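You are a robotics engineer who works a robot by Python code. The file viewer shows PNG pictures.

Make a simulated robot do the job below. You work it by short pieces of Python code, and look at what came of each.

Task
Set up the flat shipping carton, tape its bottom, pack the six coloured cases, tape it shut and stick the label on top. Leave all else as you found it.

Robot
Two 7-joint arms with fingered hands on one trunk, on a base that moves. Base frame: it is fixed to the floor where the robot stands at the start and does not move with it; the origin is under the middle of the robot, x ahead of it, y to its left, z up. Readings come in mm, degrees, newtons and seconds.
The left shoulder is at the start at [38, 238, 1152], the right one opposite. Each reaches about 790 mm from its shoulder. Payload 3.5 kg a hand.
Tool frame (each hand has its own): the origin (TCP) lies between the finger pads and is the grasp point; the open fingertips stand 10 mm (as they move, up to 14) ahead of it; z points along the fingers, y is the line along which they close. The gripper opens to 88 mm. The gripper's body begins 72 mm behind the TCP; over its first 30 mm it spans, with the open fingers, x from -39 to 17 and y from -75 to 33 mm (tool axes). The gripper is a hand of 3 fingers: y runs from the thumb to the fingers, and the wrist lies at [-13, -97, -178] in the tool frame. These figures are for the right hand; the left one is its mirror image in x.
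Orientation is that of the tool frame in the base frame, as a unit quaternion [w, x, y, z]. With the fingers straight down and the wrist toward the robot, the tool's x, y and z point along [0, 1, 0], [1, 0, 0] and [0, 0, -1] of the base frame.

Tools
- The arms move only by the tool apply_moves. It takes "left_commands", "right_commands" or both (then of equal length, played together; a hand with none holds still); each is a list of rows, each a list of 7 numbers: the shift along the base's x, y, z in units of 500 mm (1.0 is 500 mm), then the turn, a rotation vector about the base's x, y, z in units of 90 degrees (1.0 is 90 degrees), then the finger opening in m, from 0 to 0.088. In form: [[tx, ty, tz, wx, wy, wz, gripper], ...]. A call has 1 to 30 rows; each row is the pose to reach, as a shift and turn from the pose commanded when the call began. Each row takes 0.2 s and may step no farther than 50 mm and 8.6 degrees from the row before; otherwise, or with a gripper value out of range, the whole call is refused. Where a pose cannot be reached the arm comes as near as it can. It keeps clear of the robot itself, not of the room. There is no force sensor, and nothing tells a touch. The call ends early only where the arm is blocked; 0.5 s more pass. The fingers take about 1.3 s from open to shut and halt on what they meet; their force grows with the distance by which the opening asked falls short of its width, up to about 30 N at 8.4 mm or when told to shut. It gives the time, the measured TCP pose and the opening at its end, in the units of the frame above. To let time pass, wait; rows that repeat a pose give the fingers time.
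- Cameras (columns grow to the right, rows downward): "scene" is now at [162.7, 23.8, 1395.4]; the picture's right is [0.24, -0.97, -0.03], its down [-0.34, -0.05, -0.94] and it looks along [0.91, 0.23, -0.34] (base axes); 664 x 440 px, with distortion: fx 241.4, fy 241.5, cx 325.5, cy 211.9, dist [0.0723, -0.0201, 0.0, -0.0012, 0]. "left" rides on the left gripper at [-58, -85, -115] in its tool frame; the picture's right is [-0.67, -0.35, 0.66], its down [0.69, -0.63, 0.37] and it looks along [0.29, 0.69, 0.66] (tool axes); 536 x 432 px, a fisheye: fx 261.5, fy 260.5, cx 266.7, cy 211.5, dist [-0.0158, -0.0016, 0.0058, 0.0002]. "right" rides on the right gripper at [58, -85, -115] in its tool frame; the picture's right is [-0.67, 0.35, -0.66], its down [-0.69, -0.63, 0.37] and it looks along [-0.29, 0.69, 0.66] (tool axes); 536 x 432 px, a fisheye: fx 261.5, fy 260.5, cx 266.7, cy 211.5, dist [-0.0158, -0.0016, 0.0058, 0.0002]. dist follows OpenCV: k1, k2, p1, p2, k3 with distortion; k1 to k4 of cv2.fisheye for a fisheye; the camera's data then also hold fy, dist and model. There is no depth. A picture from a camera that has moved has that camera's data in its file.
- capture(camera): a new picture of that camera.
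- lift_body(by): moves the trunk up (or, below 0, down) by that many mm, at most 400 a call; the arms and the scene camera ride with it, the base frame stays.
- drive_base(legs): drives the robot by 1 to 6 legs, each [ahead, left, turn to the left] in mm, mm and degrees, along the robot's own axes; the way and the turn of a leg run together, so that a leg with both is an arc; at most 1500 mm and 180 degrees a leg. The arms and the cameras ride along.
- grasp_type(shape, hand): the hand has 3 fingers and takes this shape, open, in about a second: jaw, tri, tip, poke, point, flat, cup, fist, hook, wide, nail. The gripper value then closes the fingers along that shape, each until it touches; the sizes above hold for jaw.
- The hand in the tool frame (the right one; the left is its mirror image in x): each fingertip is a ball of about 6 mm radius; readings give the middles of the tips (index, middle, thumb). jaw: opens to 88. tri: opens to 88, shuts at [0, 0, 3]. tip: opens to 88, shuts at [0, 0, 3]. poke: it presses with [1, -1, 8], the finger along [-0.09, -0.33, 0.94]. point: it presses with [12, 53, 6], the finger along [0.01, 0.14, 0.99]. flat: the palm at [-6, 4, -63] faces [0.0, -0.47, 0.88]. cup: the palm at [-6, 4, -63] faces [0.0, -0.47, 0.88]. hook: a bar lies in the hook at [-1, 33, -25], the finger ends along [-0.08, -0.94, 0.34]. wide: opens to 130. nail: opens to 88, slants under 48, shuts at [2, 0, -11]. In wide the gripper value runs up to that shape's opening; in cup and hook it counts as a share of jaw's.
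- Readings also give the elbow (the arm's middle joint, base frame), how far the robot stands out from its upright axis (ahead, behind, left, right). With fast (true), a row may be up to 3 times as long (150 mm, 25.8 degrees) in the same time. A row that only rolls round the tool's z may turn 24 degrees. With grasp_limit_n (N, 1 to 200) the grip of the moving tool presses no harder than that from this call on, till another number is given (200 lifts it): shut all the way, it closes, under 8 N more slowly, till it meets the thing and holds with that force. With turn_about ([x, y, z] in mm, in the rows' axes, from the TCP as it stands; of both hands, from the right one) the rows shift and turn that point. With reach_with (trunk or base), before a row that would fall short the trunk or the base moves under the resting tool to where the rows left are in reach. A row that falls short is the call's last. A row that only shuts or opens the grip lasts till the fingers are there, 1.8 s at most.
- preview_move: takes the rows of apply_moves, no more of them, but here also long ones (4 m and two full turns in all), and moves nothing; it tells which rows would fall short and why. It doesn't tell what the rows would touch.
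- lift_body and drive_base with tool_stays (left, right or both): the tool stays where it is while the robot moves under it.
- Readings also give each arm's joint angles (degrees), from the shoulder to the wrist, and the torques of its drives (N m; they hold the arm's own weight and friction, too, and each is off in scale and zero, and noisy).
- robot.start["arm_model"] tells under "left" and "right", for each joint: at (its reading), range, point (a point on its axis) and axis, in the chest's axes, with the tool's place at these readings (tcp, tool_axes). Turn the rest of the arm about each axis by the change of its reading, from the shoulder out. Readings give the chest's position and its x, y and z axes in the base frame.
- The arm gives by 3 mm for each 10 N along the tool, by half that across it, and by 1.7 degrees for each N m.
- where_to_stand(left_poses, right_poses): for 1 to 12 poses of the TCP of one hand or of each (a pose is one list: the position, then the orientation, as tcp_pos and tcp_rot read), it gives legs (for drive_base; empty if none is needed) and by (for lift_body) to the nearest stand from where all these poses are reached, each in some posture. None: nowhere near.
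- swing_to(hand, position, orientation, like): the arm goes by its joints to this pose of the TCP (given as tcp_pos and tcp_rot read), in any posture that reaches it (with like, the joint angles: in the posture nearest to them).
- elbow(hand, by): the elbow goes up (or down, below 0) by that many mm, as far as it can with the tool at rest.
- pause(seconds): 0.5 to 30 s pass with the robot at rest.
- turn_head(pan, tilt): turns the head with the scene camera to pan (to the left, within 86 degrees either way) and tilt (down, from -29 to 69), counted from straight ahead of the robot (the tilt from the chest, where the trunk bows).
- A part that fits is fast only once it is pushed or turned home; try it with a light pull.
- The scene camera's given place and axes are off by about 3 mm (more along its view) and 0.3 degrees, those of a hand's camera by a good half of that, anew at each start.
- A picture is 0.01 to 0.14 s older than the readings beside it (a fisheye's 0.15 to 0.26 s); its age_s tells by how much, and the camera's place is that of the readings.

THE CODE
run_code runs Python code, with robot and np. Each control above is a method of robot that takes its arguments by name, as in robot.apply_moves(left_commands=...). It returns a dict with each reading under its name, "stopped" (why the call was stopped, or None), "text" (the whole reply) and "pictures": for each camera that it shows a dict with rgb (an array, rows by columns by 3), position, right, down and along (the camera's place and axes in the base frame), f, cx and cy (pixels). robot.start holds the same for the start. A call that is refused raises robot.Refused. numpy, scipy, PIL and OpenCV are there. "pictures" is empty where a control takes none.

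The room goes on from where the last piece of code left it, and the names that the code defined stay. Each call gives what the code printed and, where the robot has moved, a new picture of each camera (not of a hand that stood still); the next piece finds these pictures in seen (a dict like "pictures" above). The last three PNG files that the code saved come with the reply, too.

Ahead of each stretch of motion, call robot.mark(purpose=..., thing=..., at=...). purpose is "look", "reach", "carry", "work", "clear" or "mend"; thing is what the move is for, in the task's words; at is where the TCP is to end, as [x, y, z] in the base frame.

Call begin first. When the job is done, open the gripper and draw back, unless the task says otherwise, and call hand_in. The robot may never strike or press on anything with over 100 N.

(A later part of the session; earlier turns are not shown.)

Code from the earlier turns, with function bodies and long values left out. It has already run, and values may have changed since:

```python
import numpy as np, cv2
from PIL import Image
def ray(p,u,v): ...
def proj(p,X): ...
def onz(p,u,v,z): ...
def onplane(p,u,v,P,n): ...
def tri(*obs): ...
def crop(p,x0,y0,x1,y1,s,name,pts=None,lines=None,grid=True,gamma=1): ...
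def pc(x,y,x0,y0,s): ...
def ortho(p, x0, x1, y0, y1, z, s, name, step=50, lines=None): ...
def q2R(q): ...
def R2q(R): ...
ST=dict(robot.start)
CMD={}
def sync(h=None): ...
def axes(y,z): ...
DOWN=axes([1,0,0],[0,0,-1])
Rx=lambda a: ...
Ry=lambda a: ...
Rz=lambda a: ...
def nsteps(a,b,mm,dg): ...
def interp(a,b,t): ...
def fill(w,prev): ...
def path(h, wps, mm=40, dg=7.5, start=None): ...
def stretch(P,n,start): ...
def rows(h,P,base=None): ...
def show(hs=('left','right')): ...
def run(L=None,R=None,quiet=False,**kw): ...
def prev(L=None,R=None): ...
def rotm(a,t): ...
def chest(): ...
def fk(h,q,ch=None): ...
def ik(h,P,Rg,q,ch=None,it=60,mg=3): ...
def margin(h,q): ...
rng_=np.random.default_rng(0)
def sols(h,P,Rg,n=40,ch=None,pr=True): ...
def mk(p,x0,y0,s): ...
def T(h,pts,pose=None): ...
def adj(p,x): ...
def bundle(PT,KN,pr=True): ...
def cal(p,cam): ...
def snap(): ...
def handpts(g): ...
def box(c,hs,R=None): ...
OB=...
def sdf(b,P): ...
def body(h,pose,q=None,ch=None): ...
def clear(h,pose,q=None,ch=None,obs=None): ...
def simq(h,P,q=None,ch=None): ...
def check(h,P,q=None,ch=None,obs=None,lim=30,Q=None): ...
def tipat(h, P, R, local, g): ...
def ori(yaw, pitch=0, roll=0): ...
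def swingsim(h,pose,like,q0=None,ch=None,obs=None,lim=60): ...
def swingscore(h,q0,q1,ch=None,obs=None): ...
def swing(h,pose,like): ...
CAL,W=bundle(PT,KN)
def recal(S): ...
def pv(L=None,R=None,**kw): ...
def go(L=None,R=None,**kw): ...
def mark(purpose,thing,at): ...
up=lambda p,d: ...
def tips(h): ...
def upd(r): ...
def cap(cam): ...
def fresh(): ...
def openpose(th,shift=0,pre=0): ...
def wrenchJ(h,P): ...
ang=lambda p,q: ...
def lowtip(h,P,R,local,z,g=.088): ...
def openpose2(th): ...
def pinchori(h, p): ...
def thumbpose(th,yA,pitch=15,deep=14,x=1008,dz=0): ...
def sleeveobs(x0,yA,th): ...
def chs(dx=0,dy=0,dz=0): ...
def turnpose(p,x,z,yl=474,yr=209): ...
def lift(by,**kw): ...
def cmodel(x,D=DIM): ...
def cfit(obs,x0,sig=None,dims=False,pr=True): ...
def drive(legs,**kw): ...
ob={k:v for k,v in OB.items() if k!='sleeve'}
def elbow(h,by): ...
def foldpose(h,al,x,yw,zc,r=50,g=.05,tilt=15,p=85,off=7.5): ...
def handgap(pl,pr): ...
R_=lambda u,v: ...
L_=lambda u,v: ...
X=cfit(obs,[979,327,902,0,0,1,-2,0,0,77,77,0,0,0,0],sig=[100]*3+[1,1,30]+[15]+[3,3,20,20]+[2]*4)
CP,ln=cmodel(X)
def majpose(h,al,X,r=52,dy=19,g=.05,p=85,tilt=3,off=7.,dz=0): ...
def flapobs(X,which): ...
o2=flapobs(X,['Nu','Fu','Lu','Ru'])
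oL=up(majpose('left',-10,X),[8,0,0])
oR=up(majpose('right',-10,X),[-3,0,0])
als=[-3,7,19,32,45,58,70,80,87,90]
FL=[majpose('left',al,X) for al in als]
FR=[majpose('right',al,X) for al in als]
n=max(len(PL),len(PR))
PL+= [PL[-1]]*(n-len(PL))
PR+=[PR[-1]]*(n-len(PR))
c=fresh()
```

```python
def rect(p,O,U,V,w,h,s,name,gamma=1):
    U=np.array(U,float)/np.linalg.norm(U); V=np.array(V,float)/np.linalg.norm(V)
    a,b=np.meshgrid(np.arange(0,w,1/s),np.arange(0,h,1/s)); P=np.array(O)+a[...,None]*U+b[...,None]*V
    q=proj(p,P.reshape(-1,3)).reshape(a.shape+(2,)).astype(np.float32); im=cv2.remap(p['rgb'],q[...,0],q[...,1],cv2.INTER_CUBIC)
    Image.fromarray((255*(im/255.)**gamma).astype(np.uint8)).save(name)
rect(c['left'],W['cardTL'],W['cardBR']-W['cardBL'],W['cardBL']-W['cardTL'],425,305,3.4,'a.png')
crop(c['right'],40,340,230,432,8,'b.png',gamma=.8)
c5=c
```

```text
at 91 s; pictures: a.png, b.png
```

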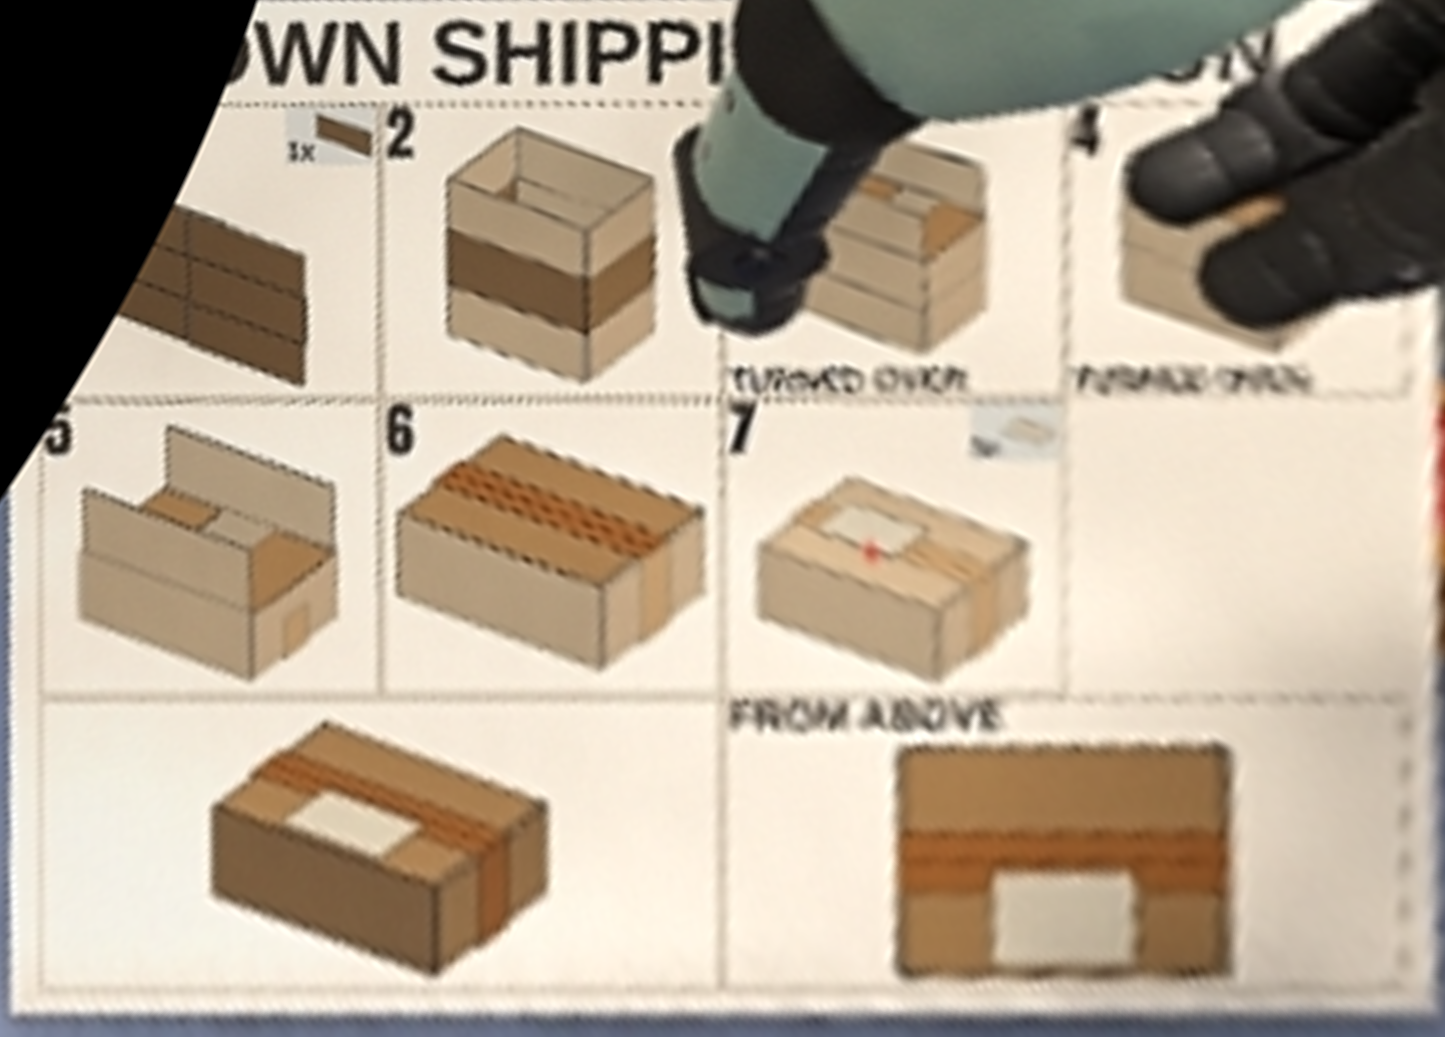

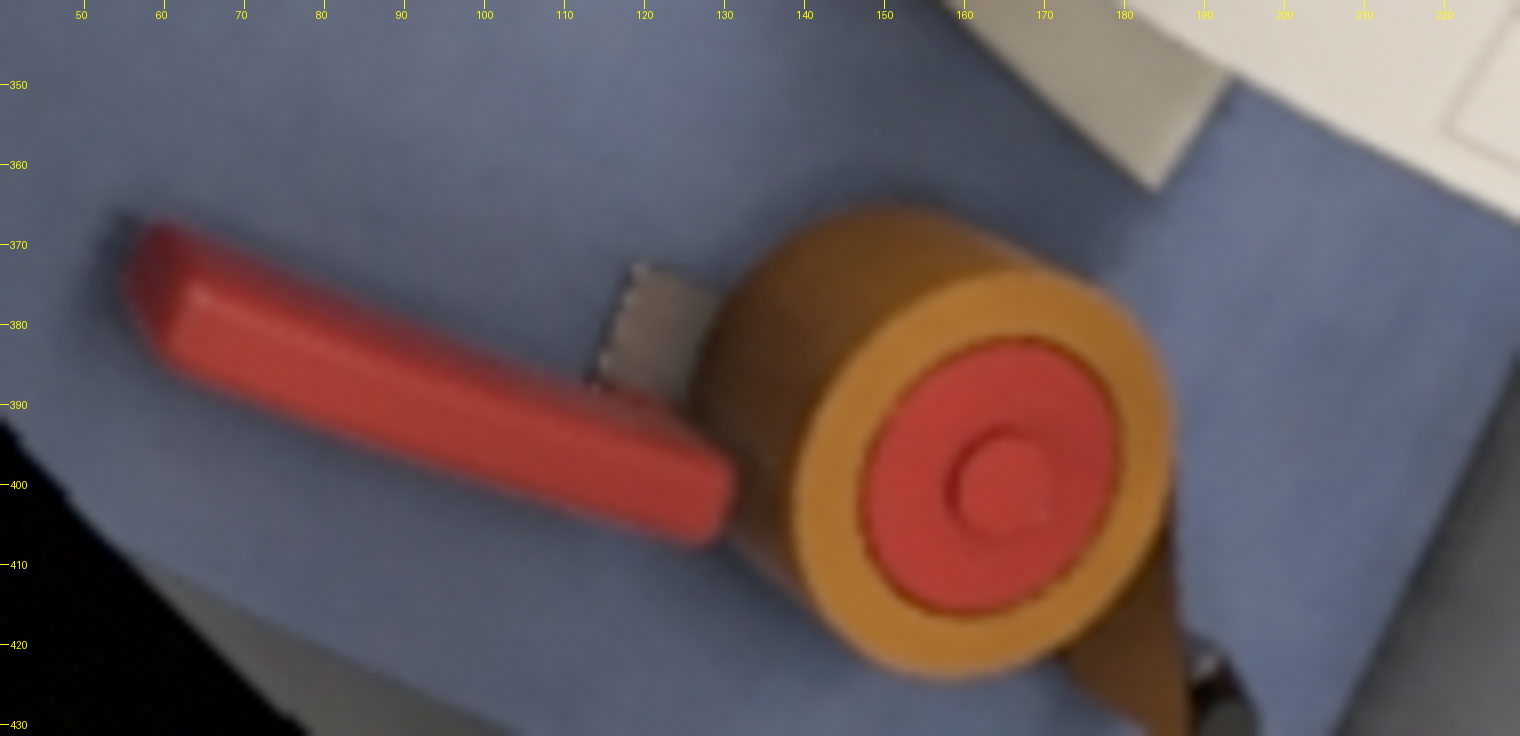

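```python
def vcam(h,pose):
    m=np.array([-1,1,1]) if h=='left' else np.array([1,1,1.]); p=dict(c[h]); R0=q2R(ST[h+'_tcp_rot']); t0=np.array(ST[h+'_tcp_pos']); D=pose[1]*R0.inv()
    p['position']=pose[0]+D.apply(c[h]['position']-t0)
    for k in('right','down','along'): p[k]=D.apply(c[h][k])
    return p
from matplotlib.path import Path as MPath
```

```text
Traceback (most recent call last):
  File "code76", line 7, in <module>
    from matplotlib.path import Path as MPath
ModuleNotFoundError: No module named 'matplotlib'
at 91 s; pictures: none, as the robot has not moved
```

```python
MASK=np.zeros((432,536),np.uint8); cv2.circle(MASK,(268,213),300,1,-1)
cv2.fillPoly(MASK,[np.array([(198,335),(205,295),(255,265),(250,200),(300,160),(345,148),(420,178),(470,195),(536,160),(536,432),(425,432),(410,340),(365,280),(300,318),(215,350)])],0)
MD_=cv2.distanceTransform(np.pad(MASK,1),cv2.DIST_L2,3)[1:-1,1:-1]
def visible(h,pose,pts):
    q=proj(vcam(h,pose),pts)
    if h=='left': q[:,0]=533-q[:,0]
    u=np.clip(q[:,0].astype(int),0,535); v=np.clip(q[:,1].astype(int),0,431); return MD_[v,u]
OB['gun']=box([1080,-490,790],[150,65,32],Rz(3)); OB['cardfoot']=box([1095,-150,763],[97,212,3],Rz(-7.5))
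ob={k:v for k,v in OB.items() if k!='sleeve'}
gp=np.array([[1230,-510,790],[1230,-470,790],[1170,-530,790],[1114,-455,815],[1040,-500,800]])
res=[]
for k in range(1500):
    ps=[np.array([rng_.uniform(1000,1200),rng_.uniform(-680,-400),rng_.uniform(850,960)]),ori(rng_.uniform(-10,100),rng_.uniform(-15,35),0),.07]
    v=visible('right',ps,gp)
    if v.min()<12: continue
    if min(x[0] for x in clear('right',ps,obs=ob).values())<30: continue
    res.append((np.linalg.norm(vcam('right',ps)['position']-gp[0]),ps))
res.sort(key=lambda r:r[0]); n=0
for d,ps in res[:60]:
    q,e=ik('right',ps[0],ps[1],[45,40,-45,80,80,-55,0])
    if e<.004 and q[3]>25: 
        print(round(d),ps[0],(ps[1]*DOWN.inv()).as_euler('ZYX',degrees=True),np.round(q),vcam('right',ps)['position']); n+=1
        if n>8: break
```

```text
242 [1174.9 -550.6  874.9] [-5.7 -0.  -0. ] [ 59.  23. -42.  30.  52. -48.  38.] [1096.4 -486.   989.8]
254 [1151.8 -539.4  868.9] [0.6 3.6 0. ] [ 56.  26. -44.  39.  58. -54.  35.] [1074.1 -483.7  989. ]
270 [1121.8 -586.4  865.1] [ -4.7 -24.5   0. ] [ 26.  24. -17.  70.   7. -36.  45.] [1002.2 -520.   934.7]
275 [1132.7 -625.5  886.6] [-6.7 14.3  0. ] [ 61.  31. -44.  28.  75. -64.  28.] [1086.3 -563.2 1018.9]
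278 [1108.7 -567.8  880.1] [-7.4 14.3  0. ] [ 54.  33. -45.  50.  68. -72.  50.] [1063.  -505.  1012.4]
279 [1134.8 -535.5  886.6] [-1.5 -0.6  0. ] [ 49.  31. -41.  59.  49. -60.  49.] [1050.5 -476.9 1000.6]
281 [1110.9 -596.7  878.4] [-5.5  9.8  0. ] [ 51.  37. -44.  53.  65. -66.  45.] [1052.8 -534.5 1006.1]
281 [1128.3 -438.   897.6] [ 60.1 -20.1   0. ] [ 53.  23. -31.  33. 119. -60. -64.] [1020.1 -513.1  976.4]
281 [1141.4 -596.4  856.6] [ 30.5 -19.3   0. ] [ 44.  31. -26.  35. 111. -40. -59.] [1011.3 -607.6  937.2]
at 91 s; pictures: none, as the robot has not moved
```

```python
ps=[np.array([1125,-556,880.]),ori(-2,3),.07]; print(visible('right',ps,gp))
P=path('right',[[np.array([930,-470,1030.]),ori(55,5),.06],ps],mm=45,dg=8); check('right',P,obs=ob,lim=60)
mark('look','tape gun',ps[0])
r=go(R=P); c=fresh(); c6=c
crop(c['right'],0,60,330,432,4,'a.png',gamma=.75)
```

```text
[56.  91.6 63.  85.9 70.7]
right n 13 ik err 0.0 @ 12 margin 10 qend [ 46.  36. -45.  63.  48. -56.  53.]
  clear: {'gun': (47, 'thumb', 12)}
right pos [1125.9 -553.7  882.5] err [0.9 2.3 2.5] [ 0.2  0.2 -0.2] w 69.2 q [ 45.8  36.6 -44.2  64.5  47.9 -56.6  53.3] elbow [ 753.1 -661.9 1110.4]
base [504.5, -289.0, -0.8] chest [490.0, -289.3, 1267.5] t 94.4
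at 94 s; pictures: scene, right, a.png
```

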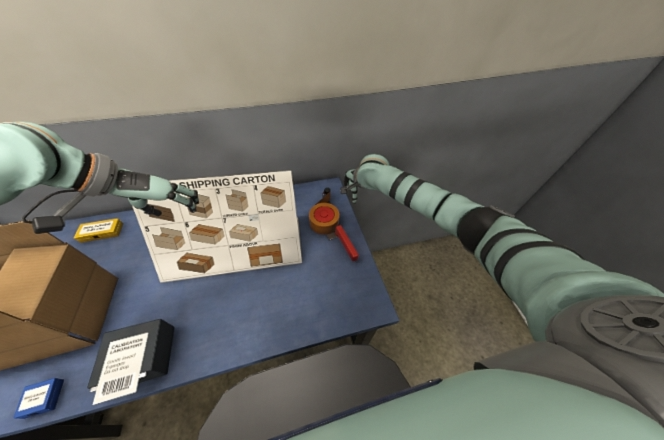

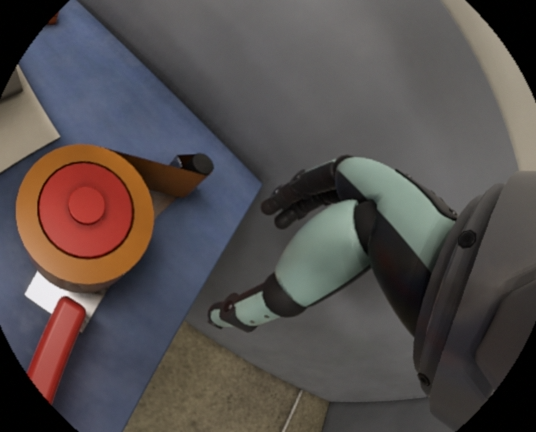

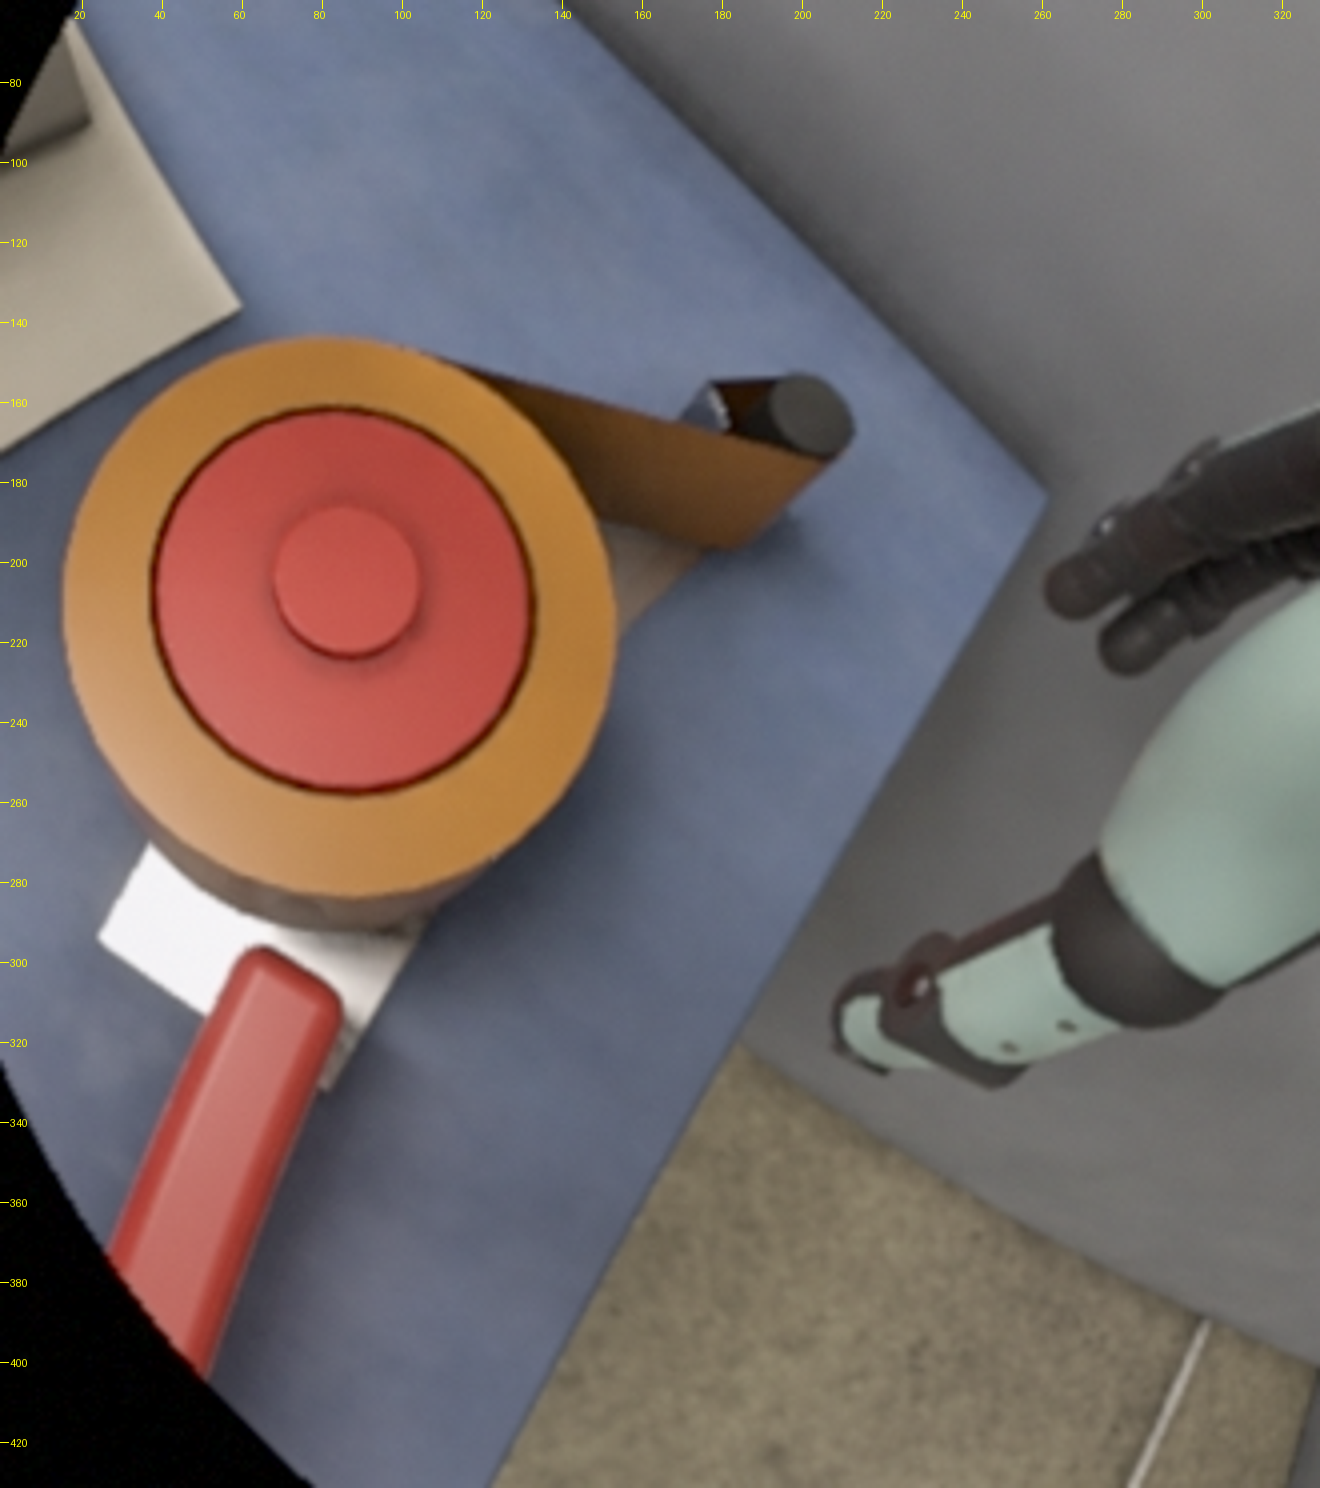

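```python
crop(c['right'],140,135,230,215,14,'a.png',gamma=.55)
ortho(c['right'],960,1280,-580,-380,815,4.5,'b.png',step=20)
crop(c['scene'],300,175,370,270,12,'c.png',gamma=.6)
```

```text
at 94 s; pictures: a.png, b.png, c.png
```

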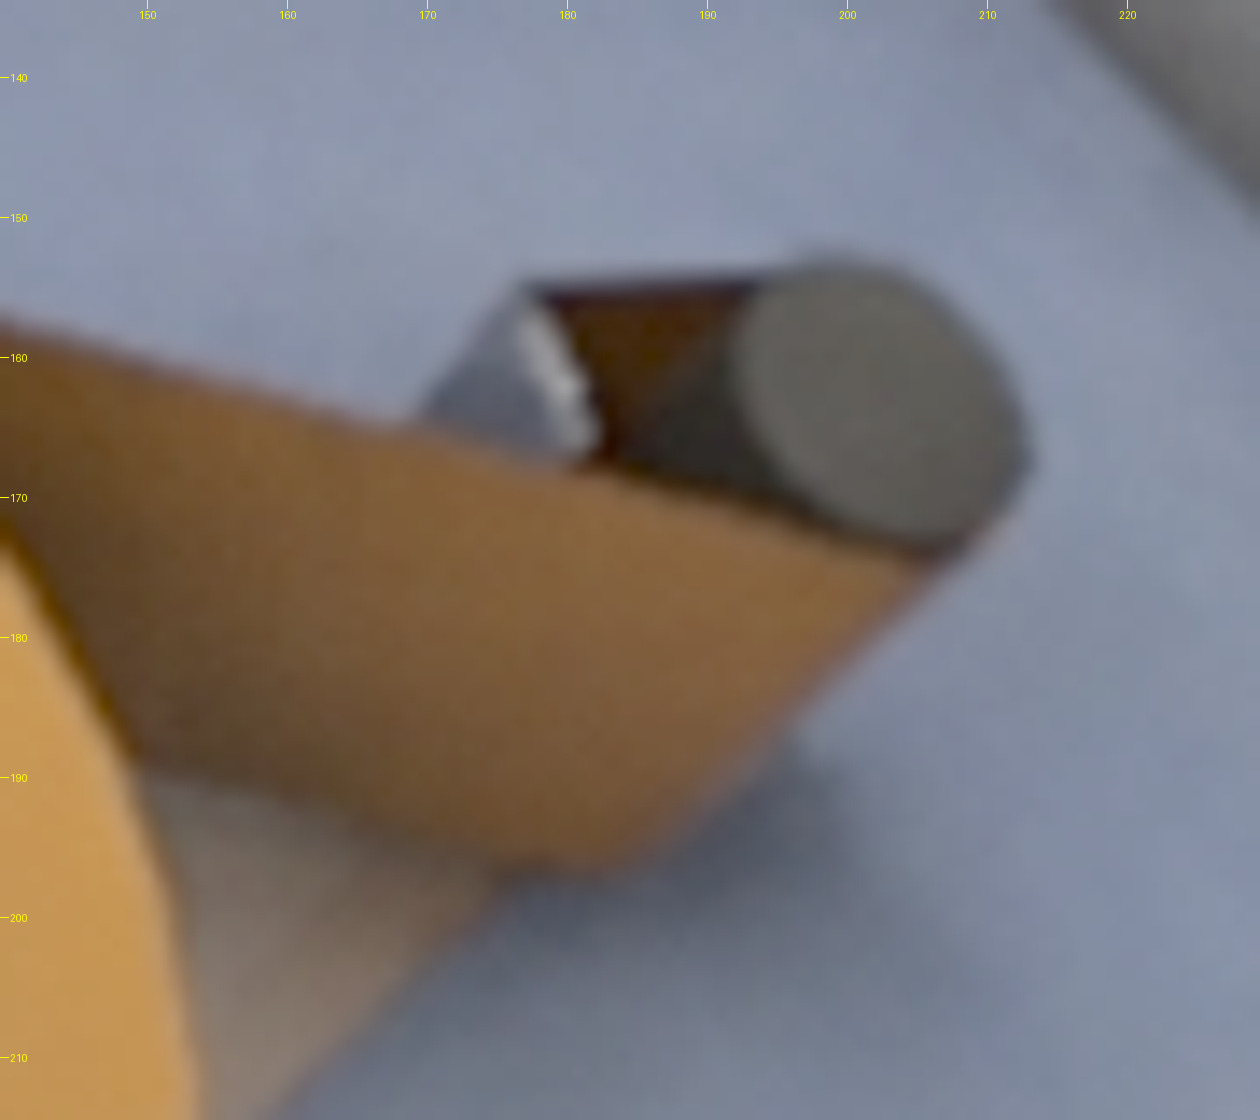

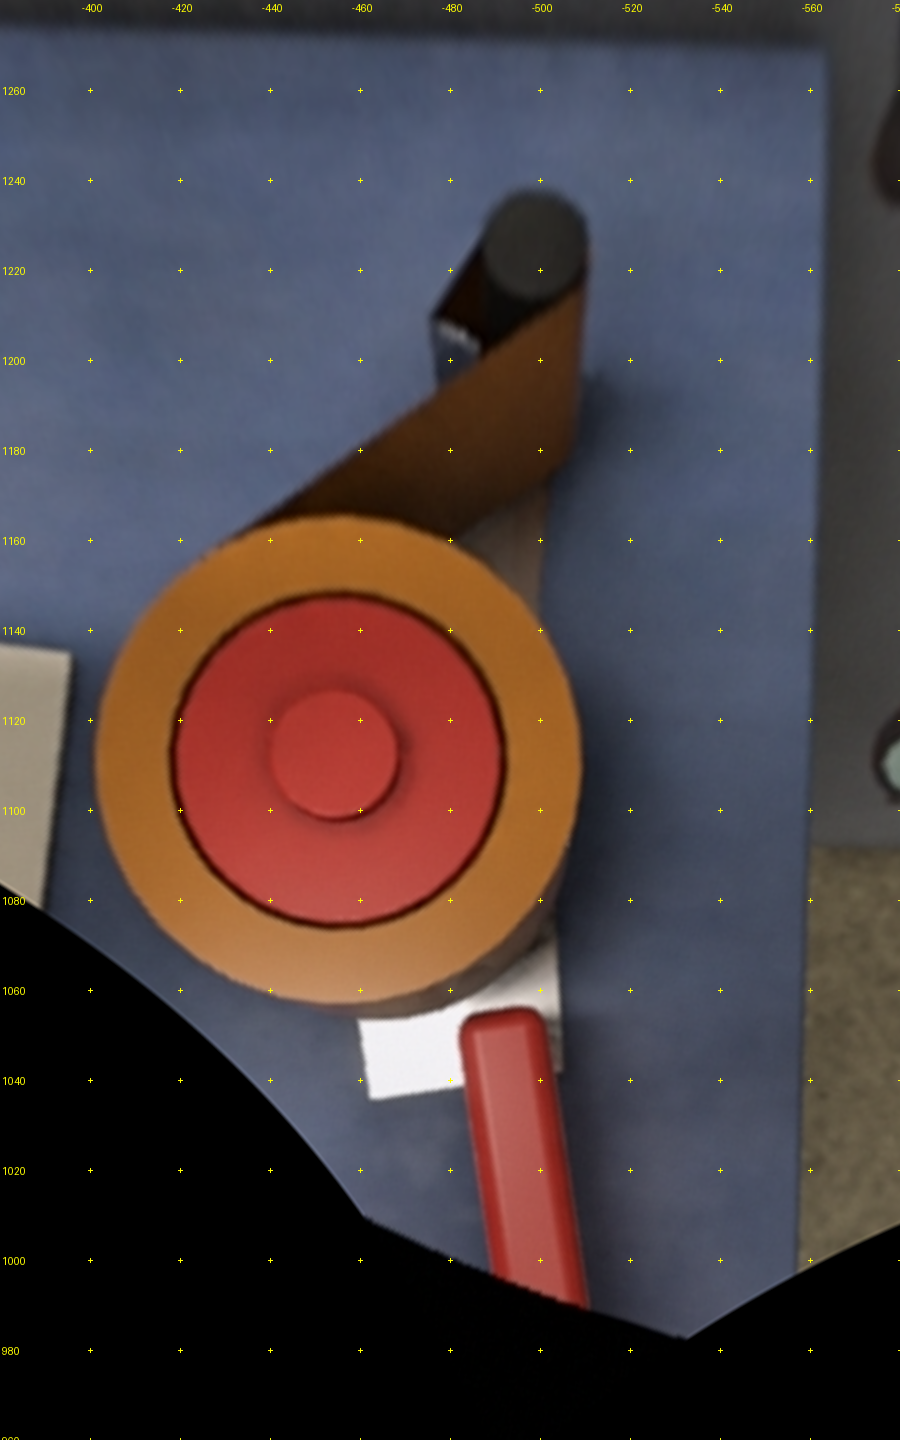

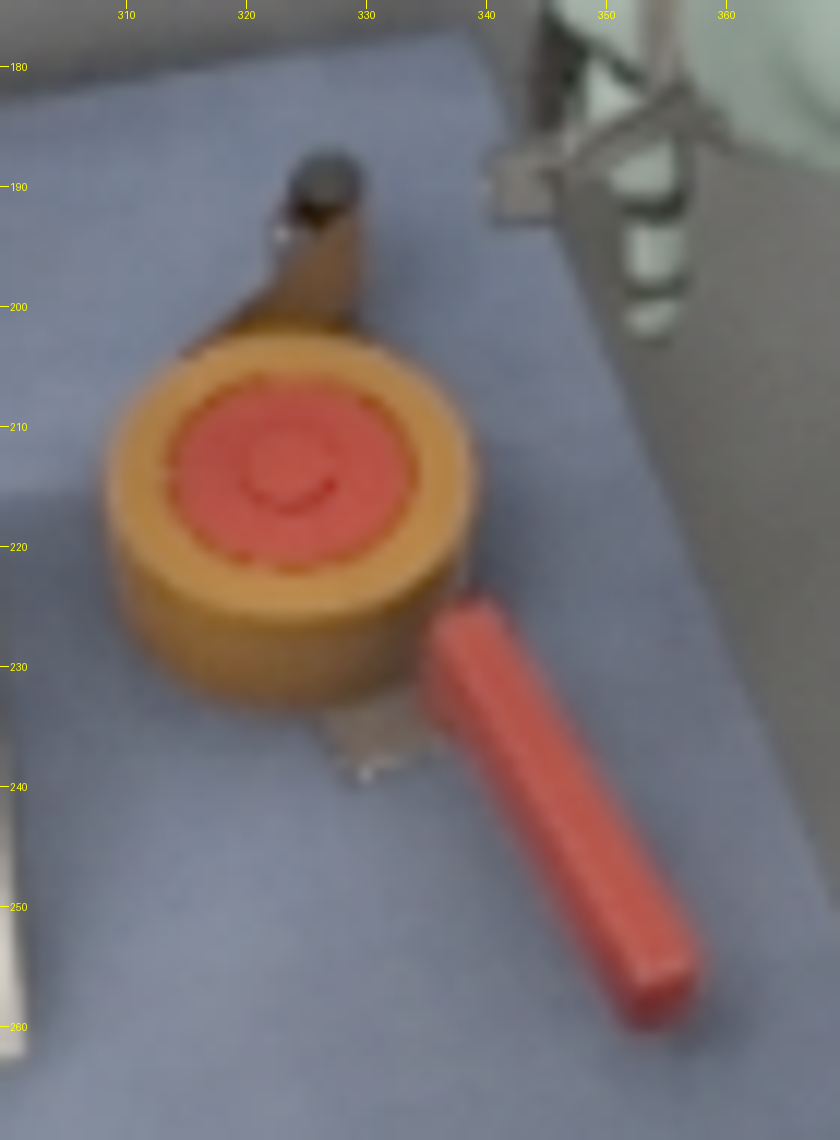

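```python
g5=mk(c5['right'],40,340,8); g6=mk(c6['right'],0,60,4); gs=mk(c6['scene'],300,175,12); gn=mk(c6['right'],140,135,14)
print('knob',tri(g5(1005,487),g6(347,580),gs(290,462)))
print('roller top',tri(gn(885,410),gs(327,182),(c5['right'],193,430.5)))
print('blade tip',tri(gn(523,285),(c5['right'],191,420.5)))
print('plate corner',tri(g5(640,263),g6(97,938),gs(362,775)))
print('handle front top L',tri(g5(725,470),g6(258,958),gs(445,615)))
print('handle front top R',tri(g5(715,535),g6(335,1003),gs(488,603)))
print('handle rear top L',tri(g5(198,295),gs(648,972)))
print('handle rear top R',tri(g5(168,350),gs(697,957)))
print('handle rear bot L',tri(g5(160,228),gs(630,1025)))
crop(c5['right'],45,355,145,415,14,'a.png',gamma=.7); crop(c5['left'],265,110,345,200,11,'b.png',gamma=.7)
```

```text
knob (array([1112.1, -454.6,  814.7]), [0.6, 0.5, 0.3])
roller top (array([1230.5, -499.1,  807.6]), [1.5, 0.3, 0.5])
blade tip (array([1217.1, -475.7,  803.9]), [2.6, 1.2])
plate corner (array([1034.3, -452.8,  762.2]), [1.3, 1.9, 0.9])
handle front top L (array([1053. , -483.3,  802. ]), [2.1, 0.2, 1.0])
handle front top R (array([1055.9, -497.9,  802.4]), [1.1, 0.9, 0.4])
handle rear top L (array([ 904.1, -488.4,  853.9]), [0.6, 0.3])
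handle rear top R (array([ 891.1, -492.5,  881.5]), [0.2, 0.1])
handle rear bot L (array([ 905.9, -487.8,  824.4]), [0.9, 0.5])
at 94 s; pictures: a.png, b.png
```

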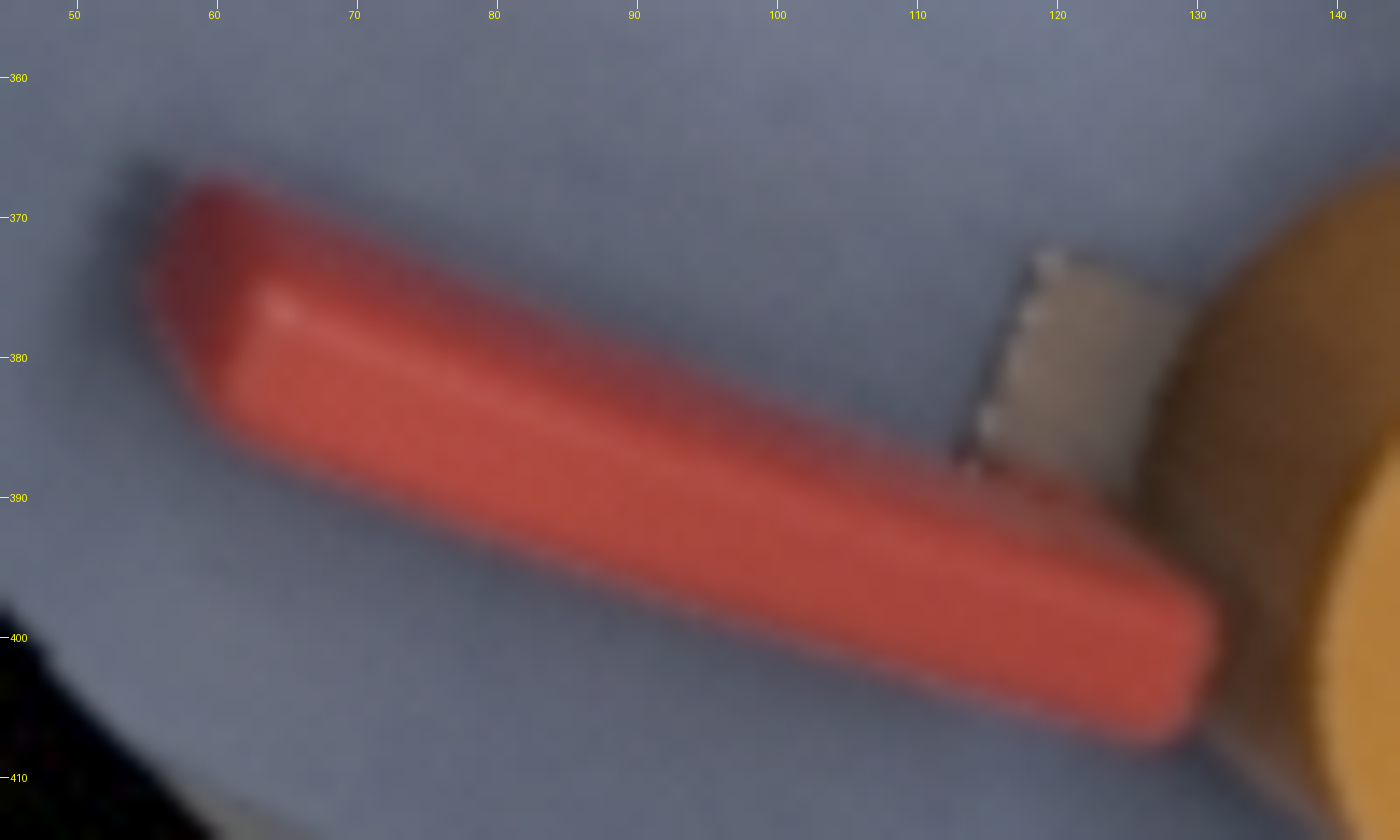

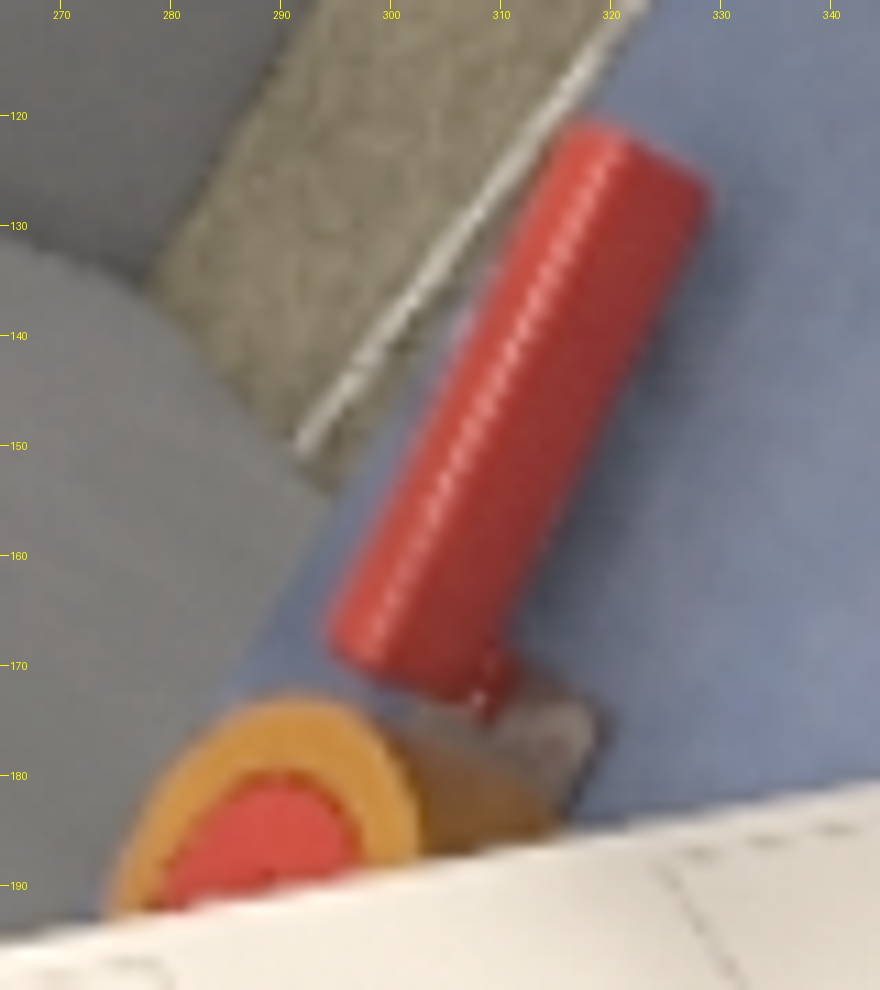

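```python
h5=mk(c5['right'],45,355,14); hl=mk(c5['left'],265,110,11)
print('rear top L',tri(h5(275,300),hl(618,140),gs(648,972)))
print('front top L',tri(h5(1190,605),hl(372,660),g6(258,958),gs(445,615)))
print('rear bot L',tri(h5(215,185),hl(708,190),gs(630,1025)))
print('plate',tri(h5(1045,258),hl(603,720),g6(97,938)))
for z in(810,812): print([onz(*g6(*u),z) for u in((340,333),(62,600),(617,620),(350,897))])
for z in(811,808): print('roller',onz(*gn(885,410),z),[onz(*gn(*u),z) for u in((733,370),(1033,460),(835,255),(930,550))],'blade',onz(*gn(523,285),z),onz(*gn(590,450),z))
def gunlines(Gp,GR):
    t=np.linspace(0,2*np.pi,25); L=[]
    for z in(-24,24):
        L.append(np.stack([12*np.cos(t),12*np.sin(t),np.full(25,z)],1)); L.append(np.stack([ROLL[0]+55*np.cos(t),ROLL[1]+55*np.sin(t),np.full(25,z)],1))
        L.append(np.array([[BL[0]-5,BL[1]-10,z],[BL[0],BL[1],z]]))
    L.append(np.array([[*BL,-24],[*BL,24]]))
    for y in(-10,10):
        L.append(np.array([[H0,HY+y,-15],[H1,HY+y,-15],[H1,HY+y,15],[H0,HY+y,15],[H0,HY+y,-15]]))
    for x in(H0,H1):
        for z in(-15,15): L.append(np.array([[x,HY-10,z],[x,HY+10,z]]))
    return [GR.apply(l)+Gp for l in L]
GR0=Rz(8); Gp0=np.array([1229,-499,787.]); f=lambda P:GR0.inv().apply(np.array(P)-Gp0)
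print(f([1112.3,-454.6,811]),f([1054.5,-490.5,802]),f([1212,-475.7,811]))
```

```text
rear top L (array([ 926.5, -500.2,  807.7]), [1.4, 0.1, 0.6])
front top L (array([1051.1, -483.2,  804.1]), [2.9, 0.6, 2.3, 1.0])
rear bot L (array([ 926.2, -498.1,  781.2]), [1.5, 0.2, 0.6])
plate (array([1033.8, -452.7,  764.8]), [1.6, 0.8, 1.8])
[array([1150.8, -411.6,  810. ]), array([1071.1, -417.4,  810. ]), array([1148.6, -497.1,  810. ]), array([1071.2, -490.4,  810. ])]
[array([1149.5, -412.5,  812. ]), array([1070.8, -418.3,  812. ]), array([1147.3, -497.1,  812. ]), array([1070.8, -490.4,  812. ])]
roller [1229.1 -499.4  811. ] [array([1221.4, -489.6,  811. ]), array([1236.2, -509.9,  811. ]), array([1237.3, -488.9,  811. ]), array([1222. , -508.5,  811. ])] blade [1213.3 -475.1  811. ] [1206.6 -486.6  811. ]
roller [1232.3 -499.5  808. ] [array([1224.5, -489.5,  808. ]), array([1239.4, -510.1,  808. ]), array([1240.6, -488.7,  808. ]), array([1225.1, -508.7,  808. ])] blade [1216.2 -474.8  808. ] [1209.4 -486.4  808. ]
[-109.4   60.2   24. ] [-171.6   32.7   15. ] [-13.6  25.4  24. ]
at 94 s; pictures: none, as the robot has not moved
```

```python
ROLL=(-109.4,60.2); BL=(-12.3,26.2); H0,H1,HY=-170,-303,33
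GP0=np.array([1229.3,-499.4,789.]); GR0=Rz(7.8)
crop(c6['scene'],300,175,370,270,10,'a.png',gamma=.7,lines=gunlines(GP0,GR0)); crop(c6['right'],0,130,230,410,4,'b.png',gamma=.75,lines=gunlines(GP0,GR0))
hb=GP0+GR0.apply([-220,HY,0]); print(hb)
RH=ori(97.8,10)
ps=tipat('right',hb+GR0.apply([0,30,85]),RH,[-1,33,-25],.088)
P=path('right',[[np.array([1060,-520,895.]),ori(45,5),.088],ps],mm=45,dg=8.3); check('right',P,obs=ob,lim=60)
mark('reach','tape gun',tipat('right',hb,RH,[-1,33,-25],.088)[0])
r=go(R=P); r=upd(robot.grasp_type(shape='hook',hand='right')); print(ST['right_fingertips'],ST['right_width'],ST['right_shape'])
c=fresh(); crop(c['scene'],280,160,440,300,7,'c.png',gamma=.7)
```

```text
[1006.9 -496.6  789. ]
right n 13 ik err 0.0 @ 7 margin 31 qend [ 49.  31. -44.  39. 133. -91. -76.]
  clear: {'gun': (4, 'thumb', 12)}
right pos [1006.8 -493.5  843.9] err [1.2 1.4 0.3] [0.2 0.  0. ] w 86.0 q [ 47.6  30.7 -40.4  40.3 131.1 -92.8 -74.4] elbow [ 764.3 -635.1 1106.2]
base [504.5, -289.0, -0.8] chest [489.6, -289.4, 1267.5] t 97.6
[[6.8, 28.6, -13.3], [-9.4, 32.6, -7.4], [40.6, 41.5, -34.1]] 39.9 hook
at 99 s; pictures: scene, right, a.png, b.png, c.png
```

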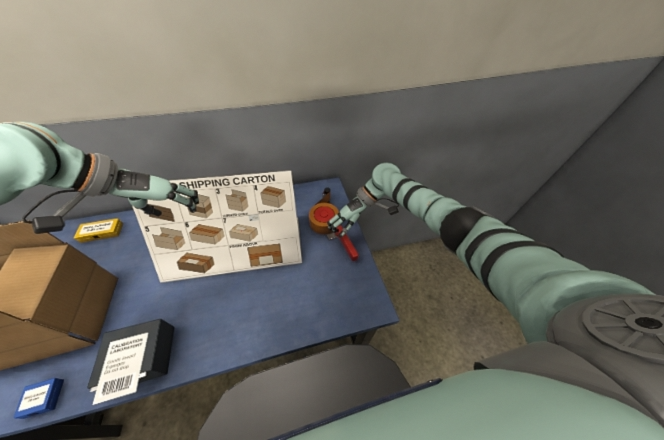

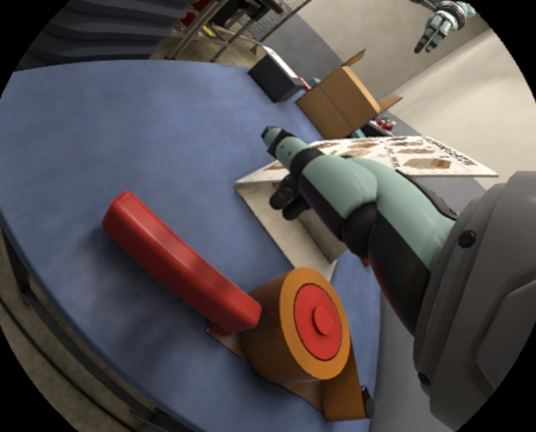

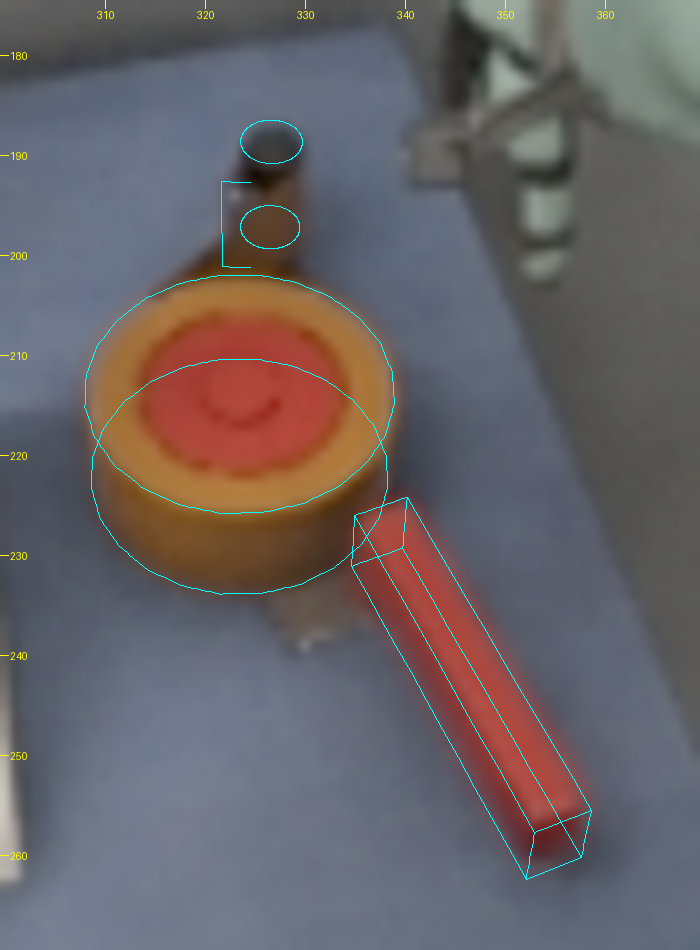

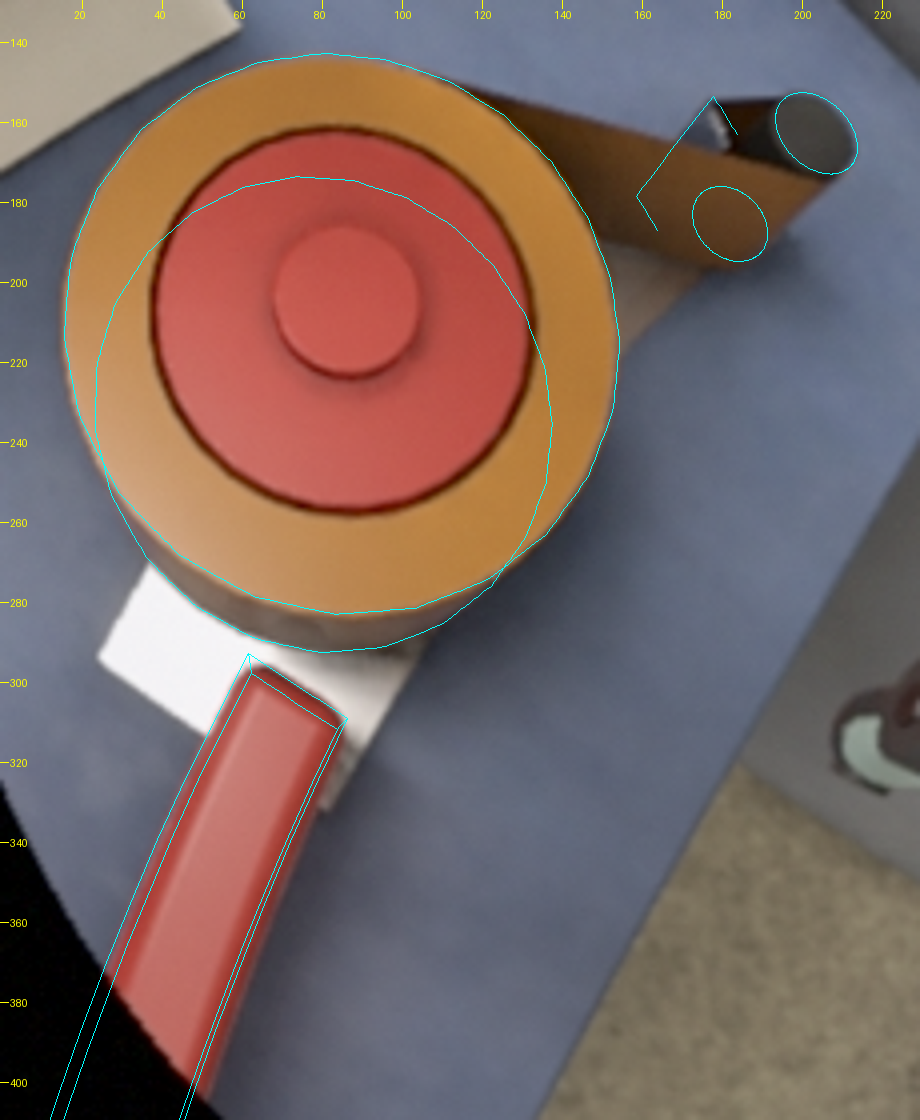

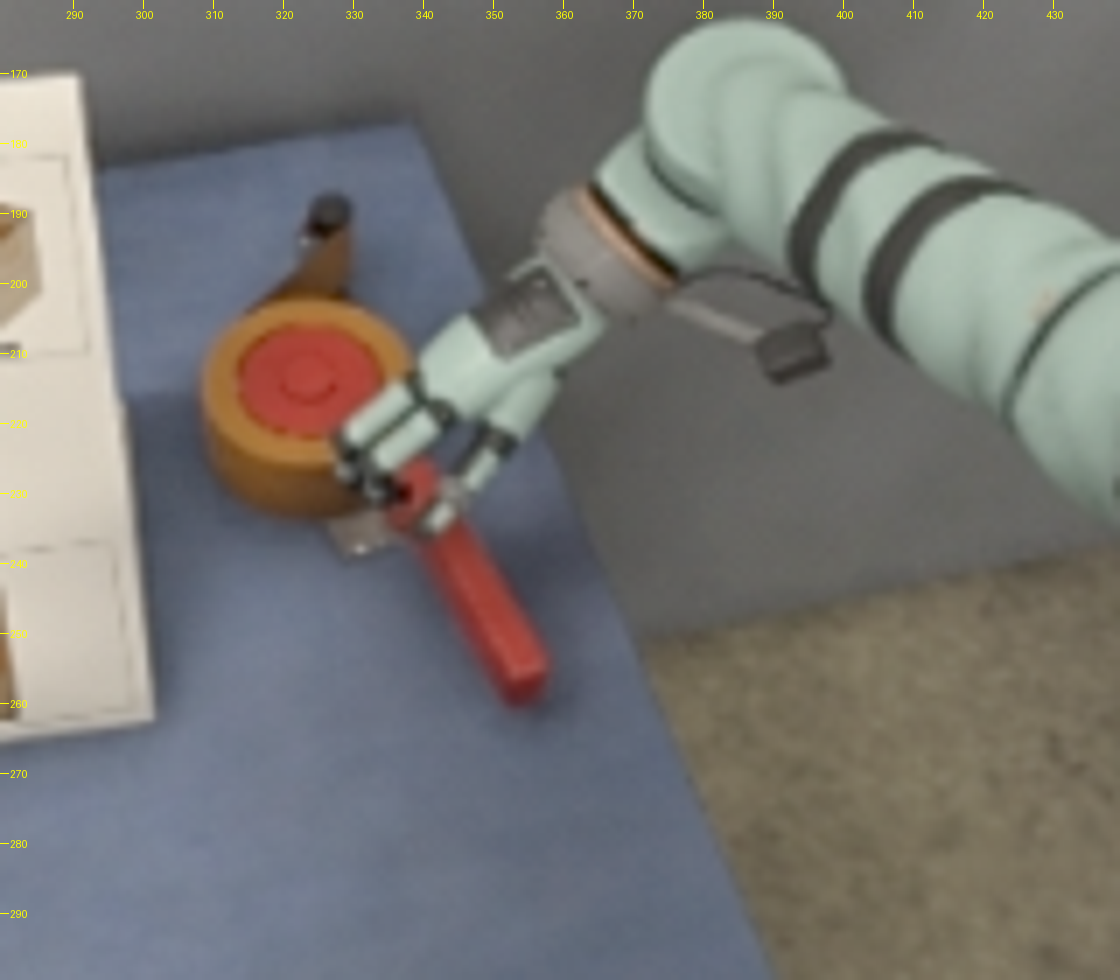

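```python
def axd(p,u,v,ax):
    o,d=ray(p,u,v); t=-((o[:2]-ax)@d[:2])/(d[:2]@d[:2]); P=o+t*d; return np.r_[P[:2]-ax,np.linalg.norm(P[:2]-ax),P[2]].round()
ax=np.array([504.5,-289.2])
for uv in((20,68),(80,62),(130,56),(160,35),(175,10)): print('R',axd(c['right'],*uv,ax))
for uv in((10,205),(45,145),(90,90),(130,45),(165,15)): print('R5',axd(c5['right'],*uv,ax))
for uv in((380,20),(420,75),(470,125),(530,158)): print('L5',axd(c5['left'],*uv,ax))
crop(c5['right'],0,0,260,260,4,'a.png',gamma=.55); crop(c['right'],60,160,400,432,4,'b.png',gamma=.7,lines=gunlines(GP0,GR0))
```

```text
R [-40. -90.  99. 561.]
R [ 25.  32.  41. 602.]
R [108.  93. 142. 672.]
R [136. 106. 172. 750.]
R [129. 103. 165. 809.]
R5 [ 102.   75.  127. -770.]
R5 [156.  73. 172. 608.]
R5 [170.  69. 183. 883.]
R5 [169.  69. 182. 985.]
R5 [ 170.   69.  184. 1040.]
L5 [ 186. -103.  213.  899.]
L5 [ 200. -103.  225.  727.]
L5 [149. -98. 178. 376.]
L5 [ -25.   48.   54. -104.]
at 99 s; pictures: a.png, b.png
```

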